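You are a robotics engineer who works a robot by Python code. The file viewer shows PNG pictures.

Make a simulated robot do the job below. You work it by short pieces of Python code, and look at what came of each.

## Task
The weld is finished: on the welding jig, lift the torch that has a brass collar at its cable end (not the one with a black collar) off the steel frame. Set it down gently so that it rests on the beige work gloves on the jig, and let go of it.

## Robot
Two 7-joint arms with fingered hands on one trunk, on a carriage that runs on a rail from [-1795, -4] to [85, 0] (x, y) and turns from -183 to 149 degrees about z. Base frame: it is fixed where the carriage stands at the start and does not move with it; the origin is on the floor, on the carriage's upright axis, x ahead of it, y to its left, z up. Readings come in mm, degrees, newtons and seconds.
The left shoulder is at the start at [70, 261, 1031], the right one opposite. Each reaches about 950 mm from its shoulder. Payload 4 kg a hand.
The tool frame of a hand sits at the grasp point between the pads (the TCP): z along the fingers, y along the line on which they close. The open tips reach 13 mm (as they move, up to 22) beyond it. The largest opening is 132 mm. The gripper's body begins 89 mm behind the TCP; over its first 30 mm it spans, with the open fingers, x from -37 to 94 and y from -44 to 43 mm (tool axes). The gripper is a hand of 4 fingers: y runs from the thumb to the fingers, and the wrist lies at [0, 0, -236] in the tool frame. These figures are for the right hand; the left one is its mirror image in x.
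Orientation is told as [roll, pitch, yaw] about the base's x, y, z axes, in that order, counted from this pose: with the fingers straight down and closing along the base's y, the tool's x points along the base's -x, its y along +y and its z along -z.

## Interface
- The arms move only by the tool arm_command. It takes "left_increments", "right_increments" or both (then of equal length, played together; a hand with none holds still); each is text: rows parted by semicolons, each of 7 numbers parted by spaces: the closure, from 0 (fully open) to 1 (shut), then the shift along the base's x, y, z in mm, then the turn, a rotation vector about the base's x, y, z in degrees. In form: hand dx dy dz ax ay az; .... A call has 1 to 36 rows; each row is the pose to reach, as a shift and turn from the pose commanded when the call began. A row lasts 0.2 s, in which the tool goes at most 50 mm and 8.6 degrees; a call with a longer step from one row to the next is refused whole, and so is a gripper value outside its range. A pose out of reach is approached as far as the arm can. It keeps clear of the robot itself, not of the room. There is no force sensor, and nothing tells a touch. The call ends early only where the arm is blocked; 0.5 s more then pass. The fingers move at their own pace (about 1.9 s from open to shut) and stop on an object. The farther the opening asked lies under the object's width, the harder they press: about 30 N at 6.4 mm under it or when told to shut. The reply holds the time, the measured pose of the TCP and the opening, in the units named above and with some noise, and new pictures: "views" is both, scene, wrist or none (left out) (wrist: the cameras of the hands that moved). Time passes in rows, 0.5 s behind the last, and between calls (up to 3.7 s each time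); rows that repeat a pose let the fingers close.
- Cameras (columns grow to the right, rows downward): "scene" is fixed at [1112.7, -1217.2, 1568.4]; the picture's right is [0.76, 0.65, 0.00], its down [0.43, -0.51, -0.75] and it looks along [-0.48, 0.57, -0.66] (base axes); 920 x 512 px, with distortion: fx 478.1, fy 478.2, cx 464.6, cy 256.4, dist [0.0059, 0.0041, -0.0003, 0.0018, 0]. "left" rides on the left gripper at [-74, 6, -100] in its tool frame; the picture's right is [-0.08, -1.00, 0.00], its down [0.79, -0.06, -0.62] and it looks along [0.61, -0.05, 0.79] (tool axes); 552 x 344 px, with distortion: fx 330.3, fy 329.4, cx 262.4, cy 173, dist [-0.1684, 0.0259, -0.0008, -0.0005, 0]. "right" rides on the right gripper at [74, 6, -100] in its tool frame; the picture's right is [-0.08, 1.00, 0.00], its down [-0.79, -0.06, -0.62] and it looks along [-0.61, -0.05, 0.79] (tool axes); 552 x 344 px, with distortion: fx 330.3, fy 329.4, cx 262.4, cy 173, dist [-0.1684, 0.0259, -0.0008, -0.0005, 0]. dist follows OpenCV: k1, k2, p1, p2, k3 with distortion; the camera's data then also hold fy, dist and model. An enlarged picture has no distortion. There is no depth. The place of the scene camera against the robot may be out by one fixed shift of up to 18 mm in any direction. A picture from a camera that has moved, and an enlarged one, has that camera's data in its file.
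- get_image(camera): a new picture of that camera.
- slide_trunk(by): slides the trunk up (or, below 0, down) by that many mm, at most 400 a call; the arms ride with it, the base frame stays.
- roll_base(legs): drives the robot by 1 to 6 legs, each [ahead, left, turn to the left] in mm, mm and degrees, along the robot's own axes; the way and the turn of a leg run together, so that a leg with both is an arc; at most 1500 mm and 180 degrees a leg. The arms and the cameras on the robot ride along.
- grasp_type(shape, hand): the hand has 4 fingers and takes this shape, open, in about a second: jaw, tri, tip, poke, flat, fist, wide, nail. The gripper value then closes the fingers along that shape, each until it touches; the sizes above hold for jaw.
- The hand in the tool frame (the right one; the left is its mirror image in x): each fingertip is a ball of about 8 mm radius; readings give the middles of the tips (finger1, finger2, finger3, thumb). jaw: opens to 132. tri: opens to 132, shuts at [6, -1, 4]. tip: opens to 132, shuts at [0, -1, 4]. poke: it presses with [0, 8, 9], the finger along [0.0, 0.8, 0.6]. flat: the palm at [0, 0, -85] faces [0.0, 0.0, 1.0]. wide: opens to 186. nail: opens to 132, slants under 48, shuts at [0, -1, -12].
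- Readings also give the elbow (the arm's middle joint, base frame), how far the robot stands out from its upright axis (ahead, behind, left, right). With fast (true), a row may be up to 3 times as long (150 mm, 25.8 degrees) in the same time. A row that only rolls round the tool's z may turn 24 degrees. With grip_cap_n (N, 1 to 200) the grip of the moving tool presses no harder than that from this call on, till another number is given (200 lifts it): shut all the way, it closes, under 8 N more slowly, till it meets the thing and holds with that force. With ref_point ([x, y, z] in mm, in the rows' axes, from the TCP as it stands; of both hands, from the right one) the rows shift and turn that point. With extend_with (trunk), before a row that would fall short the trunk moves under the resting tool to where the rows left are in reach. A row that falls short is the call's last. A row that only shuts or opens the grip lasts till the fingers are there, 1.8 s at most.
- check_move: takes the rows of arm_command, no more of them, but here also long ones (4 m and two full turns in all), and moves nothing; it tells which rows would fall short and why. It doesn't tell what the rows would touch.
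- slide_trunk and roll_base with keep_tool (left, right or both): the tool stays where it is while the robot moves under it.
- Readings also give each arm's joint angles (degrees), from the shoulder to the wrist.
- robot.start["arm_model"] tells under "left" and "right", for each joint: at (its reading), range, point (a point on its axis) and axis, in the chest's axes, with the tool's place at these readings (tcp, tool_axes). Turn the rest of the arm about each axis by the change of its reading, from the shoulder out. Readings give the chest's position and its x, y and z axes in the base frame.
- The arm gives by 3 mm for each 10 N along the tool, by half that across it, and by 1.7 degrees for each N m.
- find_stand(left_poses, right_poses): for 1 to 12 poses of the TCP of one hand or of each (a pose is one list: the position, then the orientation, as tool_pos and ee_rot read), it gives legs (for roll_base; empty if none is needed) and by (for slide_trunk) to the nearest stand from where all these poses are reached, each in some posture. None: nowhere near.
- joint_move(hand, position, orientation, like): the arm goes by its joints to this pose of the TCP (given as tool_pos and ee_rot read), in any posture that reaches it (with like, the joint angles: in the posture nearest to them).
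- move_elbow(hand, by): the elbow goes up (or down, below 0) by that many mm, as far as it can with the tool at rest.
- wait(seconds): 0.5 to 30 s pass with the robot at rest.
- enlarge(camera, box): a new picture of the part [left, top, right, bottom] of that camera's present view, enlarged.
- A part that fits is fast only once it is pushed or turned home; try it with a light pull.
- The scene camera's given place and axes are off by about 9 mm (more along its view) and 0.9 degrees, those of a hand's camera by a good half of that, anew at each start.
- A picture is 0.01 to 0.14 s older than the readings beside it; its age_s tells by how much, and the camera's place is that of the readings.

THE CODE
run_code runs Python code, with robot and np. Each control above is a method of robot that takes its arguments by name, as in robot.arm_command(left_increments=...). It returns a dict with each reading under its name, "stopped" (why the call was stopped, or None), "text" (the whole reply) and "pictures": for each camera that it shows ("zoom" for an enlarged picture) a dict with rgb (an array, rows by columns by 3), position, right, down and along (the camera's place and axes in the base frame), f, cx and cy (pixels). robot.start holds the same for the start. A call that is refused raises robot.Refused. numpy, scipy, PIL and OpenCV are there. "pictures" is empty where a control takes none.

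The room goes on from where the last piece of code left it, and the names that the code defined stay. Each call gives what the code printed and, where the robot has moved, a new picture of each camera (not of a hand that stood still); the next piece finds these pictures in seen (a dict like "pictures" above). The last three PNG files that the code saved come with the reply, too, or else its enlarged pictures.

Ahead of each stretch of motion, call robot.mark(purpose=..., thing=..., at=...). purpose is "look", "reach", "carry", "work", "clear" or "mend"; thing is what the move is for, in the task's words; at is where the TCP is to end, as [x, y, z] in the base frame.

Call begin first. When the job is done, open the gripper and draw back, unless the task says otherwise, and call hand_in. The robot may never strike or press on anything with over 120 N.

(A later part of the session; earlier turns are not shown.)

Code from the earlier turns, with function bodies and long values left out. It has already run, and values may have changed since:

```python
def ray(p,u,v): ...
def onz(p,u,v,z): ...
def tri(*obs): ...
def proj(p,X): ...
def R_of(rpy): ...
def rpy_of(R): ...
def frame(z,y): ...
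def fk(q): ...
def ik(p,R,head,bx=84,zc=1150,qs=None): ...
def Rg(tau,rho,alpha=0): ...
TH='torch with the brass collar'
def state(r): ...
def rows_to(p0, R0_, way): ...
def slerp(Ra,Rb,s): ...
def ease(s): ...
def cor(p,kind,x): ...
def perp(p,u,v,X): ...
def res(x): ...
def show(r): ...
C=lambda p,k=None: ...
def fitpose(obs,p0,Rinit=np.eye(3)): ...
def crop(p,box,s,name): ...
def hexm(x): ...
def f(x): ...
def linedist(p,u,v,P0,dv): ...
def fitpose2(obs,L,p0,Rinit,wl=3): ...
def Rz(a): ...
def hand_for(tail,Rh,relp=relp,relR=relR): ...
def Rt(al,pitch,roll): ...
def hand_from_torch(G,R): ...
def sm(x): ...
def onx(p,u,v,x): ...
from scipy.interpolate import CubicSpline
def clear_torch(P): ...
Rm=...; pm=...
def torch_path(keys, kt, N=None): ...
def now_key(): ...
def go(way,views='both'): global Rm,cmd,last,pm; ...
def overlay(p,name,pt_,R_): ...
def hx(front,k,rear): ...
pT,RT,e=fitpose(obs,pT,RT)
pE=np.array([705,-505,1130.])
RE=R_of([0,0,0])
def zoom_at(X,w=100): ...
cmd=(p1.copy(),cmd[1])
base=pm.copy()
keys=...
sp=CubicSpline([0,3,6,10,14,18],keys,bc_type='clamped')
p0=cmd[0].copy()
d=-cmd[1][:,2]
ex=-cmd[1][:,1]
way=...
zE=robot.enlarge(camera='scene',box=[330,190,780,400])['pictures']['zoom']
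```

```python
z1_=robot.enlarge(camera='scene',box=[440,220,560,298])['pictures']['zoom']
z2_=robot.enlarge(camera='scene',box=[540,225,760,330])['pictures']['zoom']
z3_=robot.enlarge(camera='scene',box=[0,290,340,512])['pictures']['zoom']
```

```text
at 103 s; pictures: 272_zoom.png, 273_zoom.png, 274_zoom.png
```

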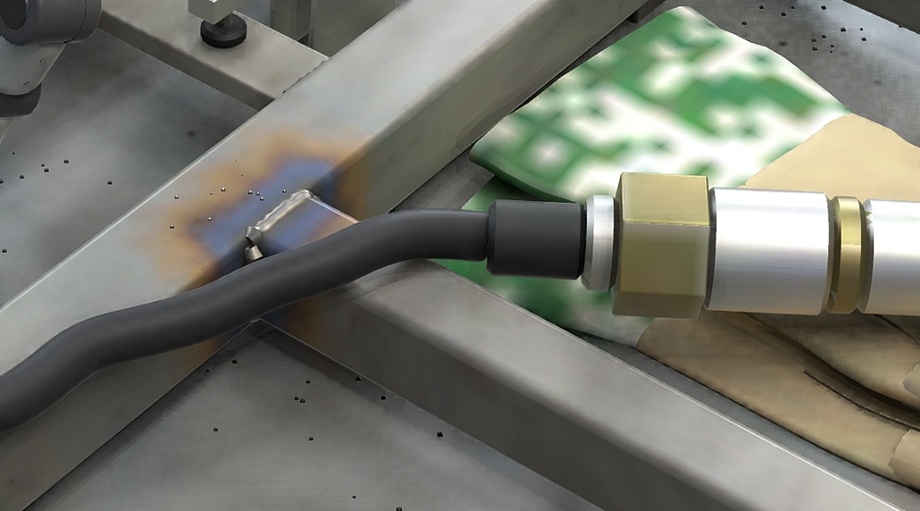

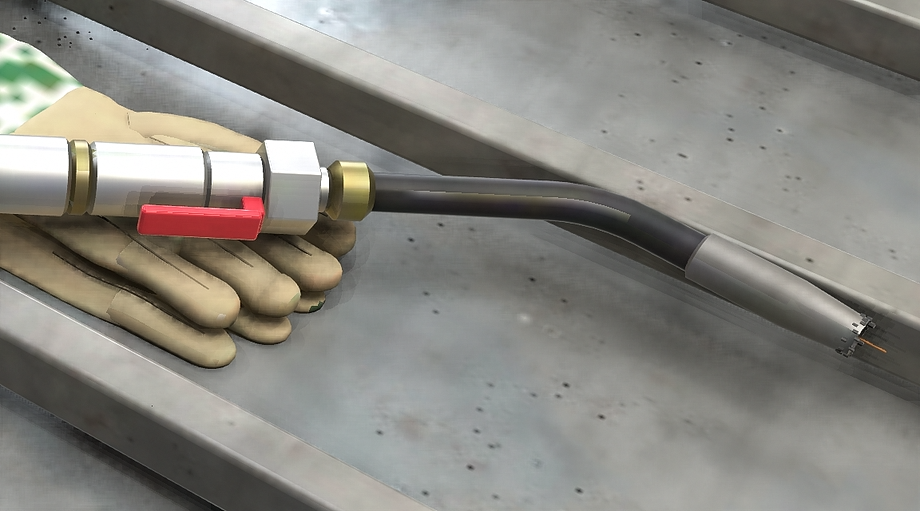

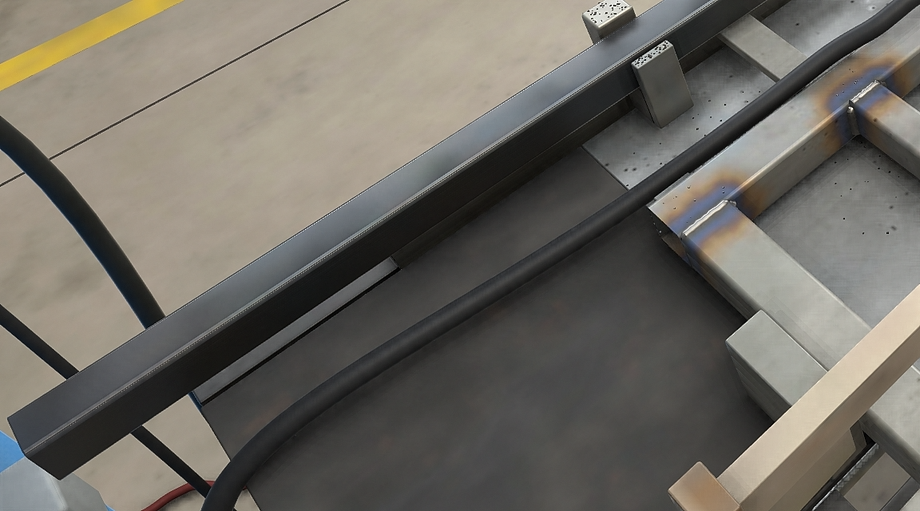

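```python
robot.mark(purpose='clear',thing=TH,at=[705,-505,1130])
N=11;way=[]
for i in range(1,N+1):
    s=sm(i/N);ctrl=cmd[0]+np.array([35,50,115])
    way.append((0.52*(1-min(1,i/8)),(1-s)**2*cmd[0]+2*s*(1-s)*ctrl+s*s*pE,slerp(cmd[1],RE,i/N)))
r=go(way)
W=r['pictures']['right'];cW=C(W,Rm)
zA=zoom_at([1040,-395,910]);zB=zoom_at([715,-605,915]);zC=zoom_at([850,-500,915],220)
```

```text
stopped None
right_tool_pos [705.4, -507.1, 1129.8]
right_ee_rot [-0.5, -1.0, 0.3]
right_gripper_width 131.0
right_fingertips [[23.3, 74.3, 4.5], [0.1, 74.1, 4.7], [-22.7, 74.2, 5.3], [-0.1, -74.7, 2.3]]
right_joint angles [125.5, 44.3, 55.0, 93.4, 65.9, 95.9, -9.1]
chest position [83.2, -0.6, 1155.1]
tips [array([ 681.8, -433. , 1124.2]), array([ 705. , -433. , 1124.5]), array([ 727.8, -432.8, 1124.2]), array([ 705.9, -581.8, 1128.2])]
[[0.6697, 0.7426, 0.0002], [-0.7426, 0.6697, 0.0], [-0.0001, -0.0001, 1.0]]
sag [ 0.4 -2.1 -0.2] [-0.5 -1.   0.3]
at 106 s; pictures: scene, right, 277_zoom.png, 278_zoom.png, 279_zoom.png
```

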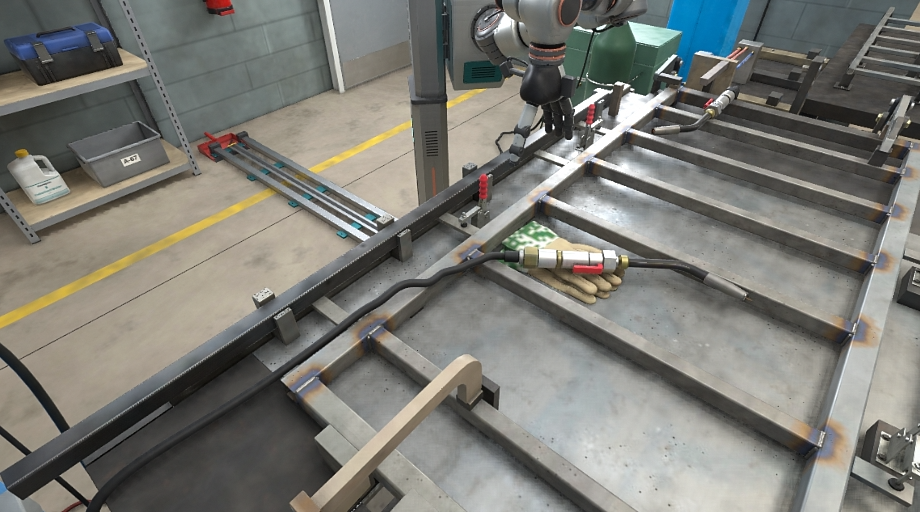

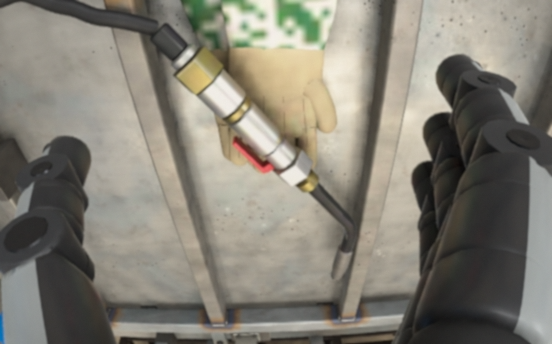

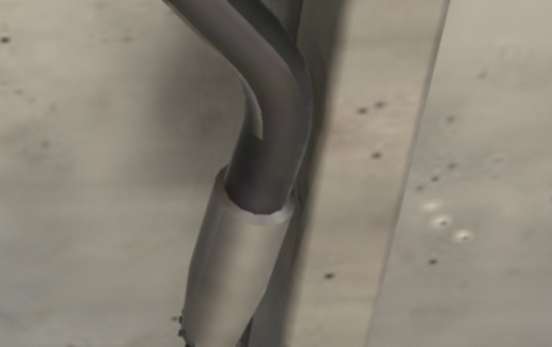

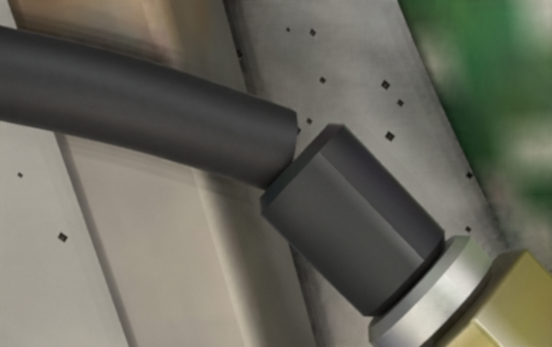

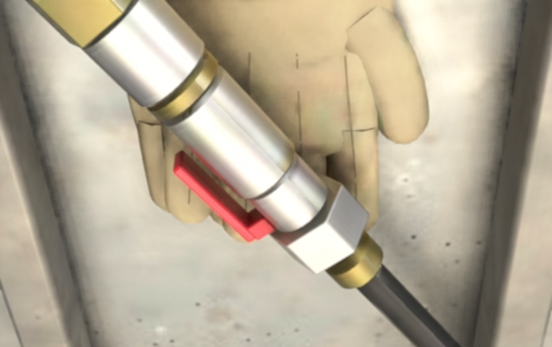

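```python
from PIL import Image
r=robot.get_image(camera="right")
Image.fromarray(r["pictures"]["right"]["rgb"]).resize((1104,688),Image.LANCZOS).save("final_right.png")
s=robot.get_image(camera="scene")
Image.fromarray(s["pictures"]["scene"]["rgb"]).save("final_scene.png")
print(r["text"][:1500])
```

```text
taken
at 106 s; pictures: final_right.png, final_scene.png
```

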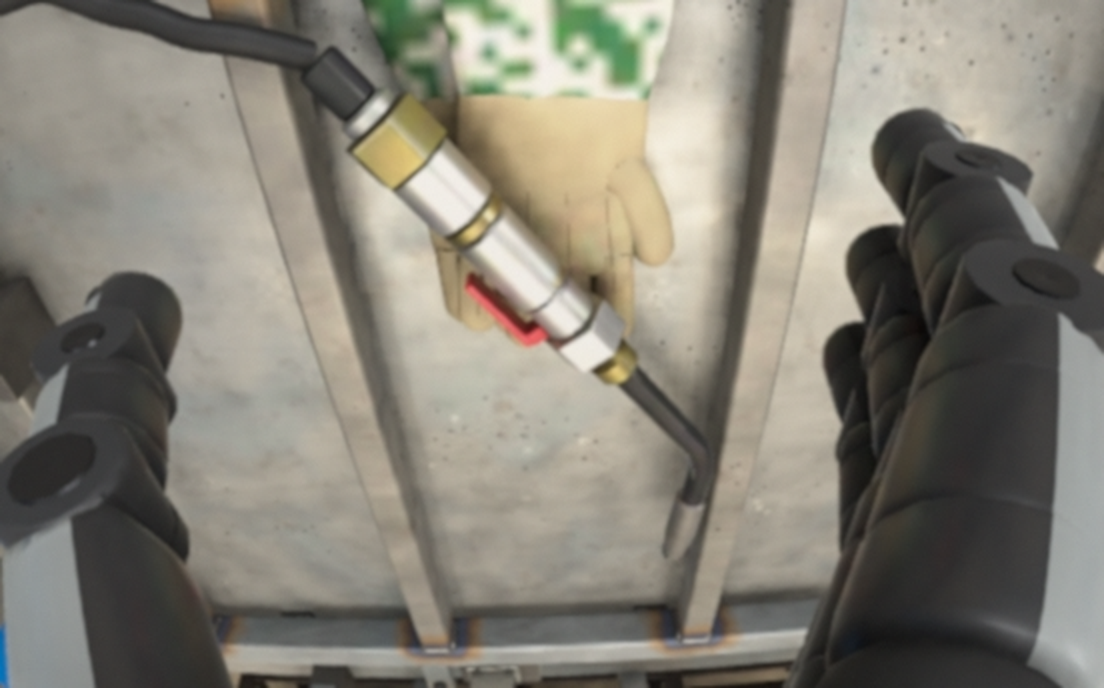

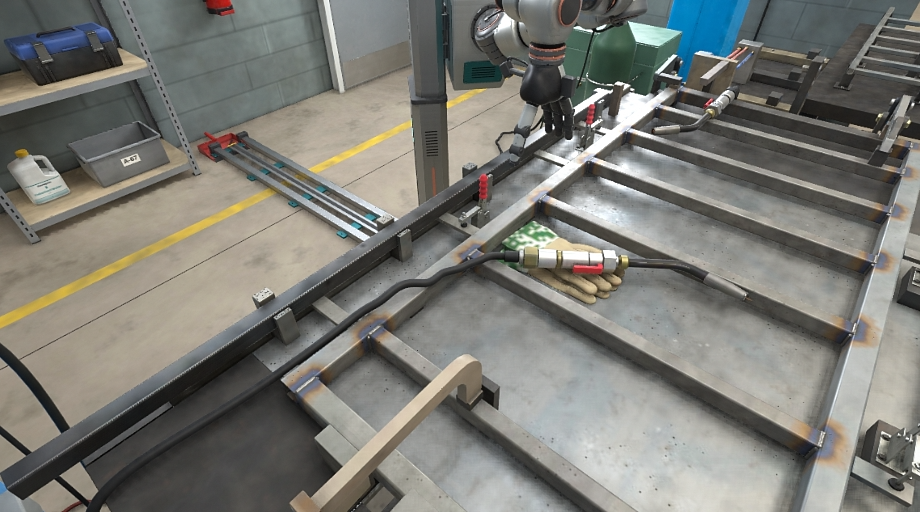

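```python
z1=robot.enlarge(camera="right",box=[305,195,395,290])
Image.fromarray(z1["pictures"]["zoom"]["rgb"]).save("z1.png")
z2=robot.enlarge(camera="scene",box=[620,230,780,320])
Image.fromarray(z2["pictures"]["zoom"]["rgb"]).save("z2.png")
z3=robot.enlarge(camera="scene",box=[480,215,650,310])
Image.fromarray(z3["pictures"]["zoom"]["rgb"]).save("z3.png")
```

```text
at 106 s; pictures: z1.png, z2.png, z3.png
```

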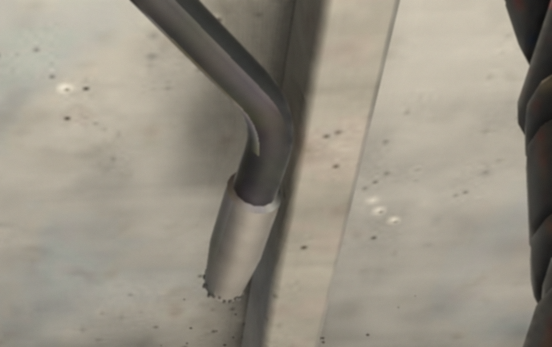

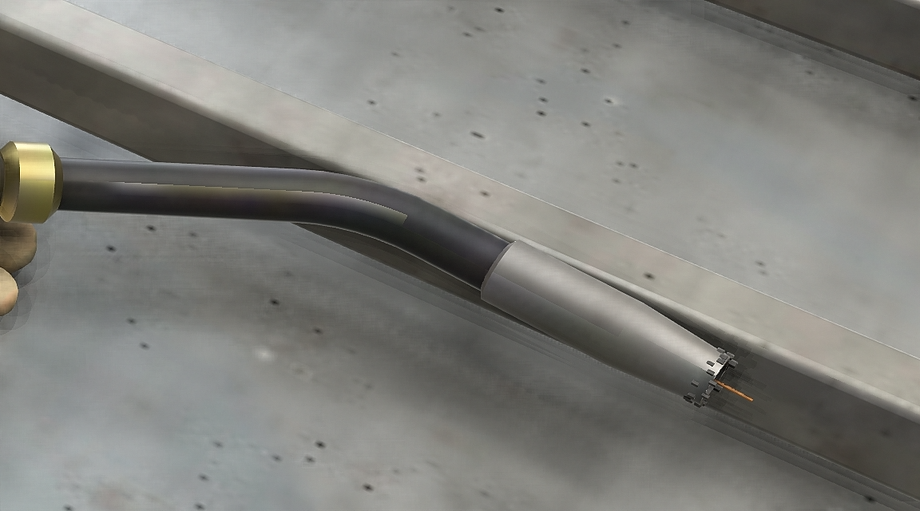

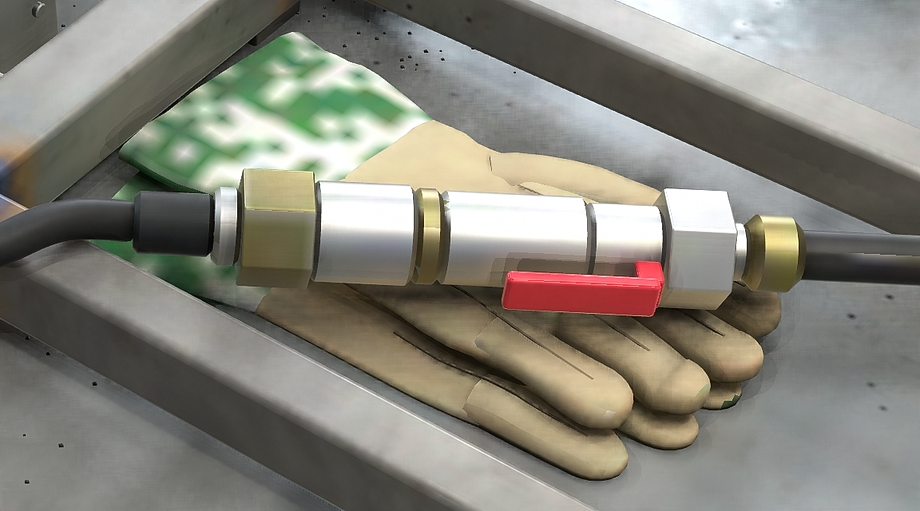

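Request:
hand_in()

```text
Handed in.
```

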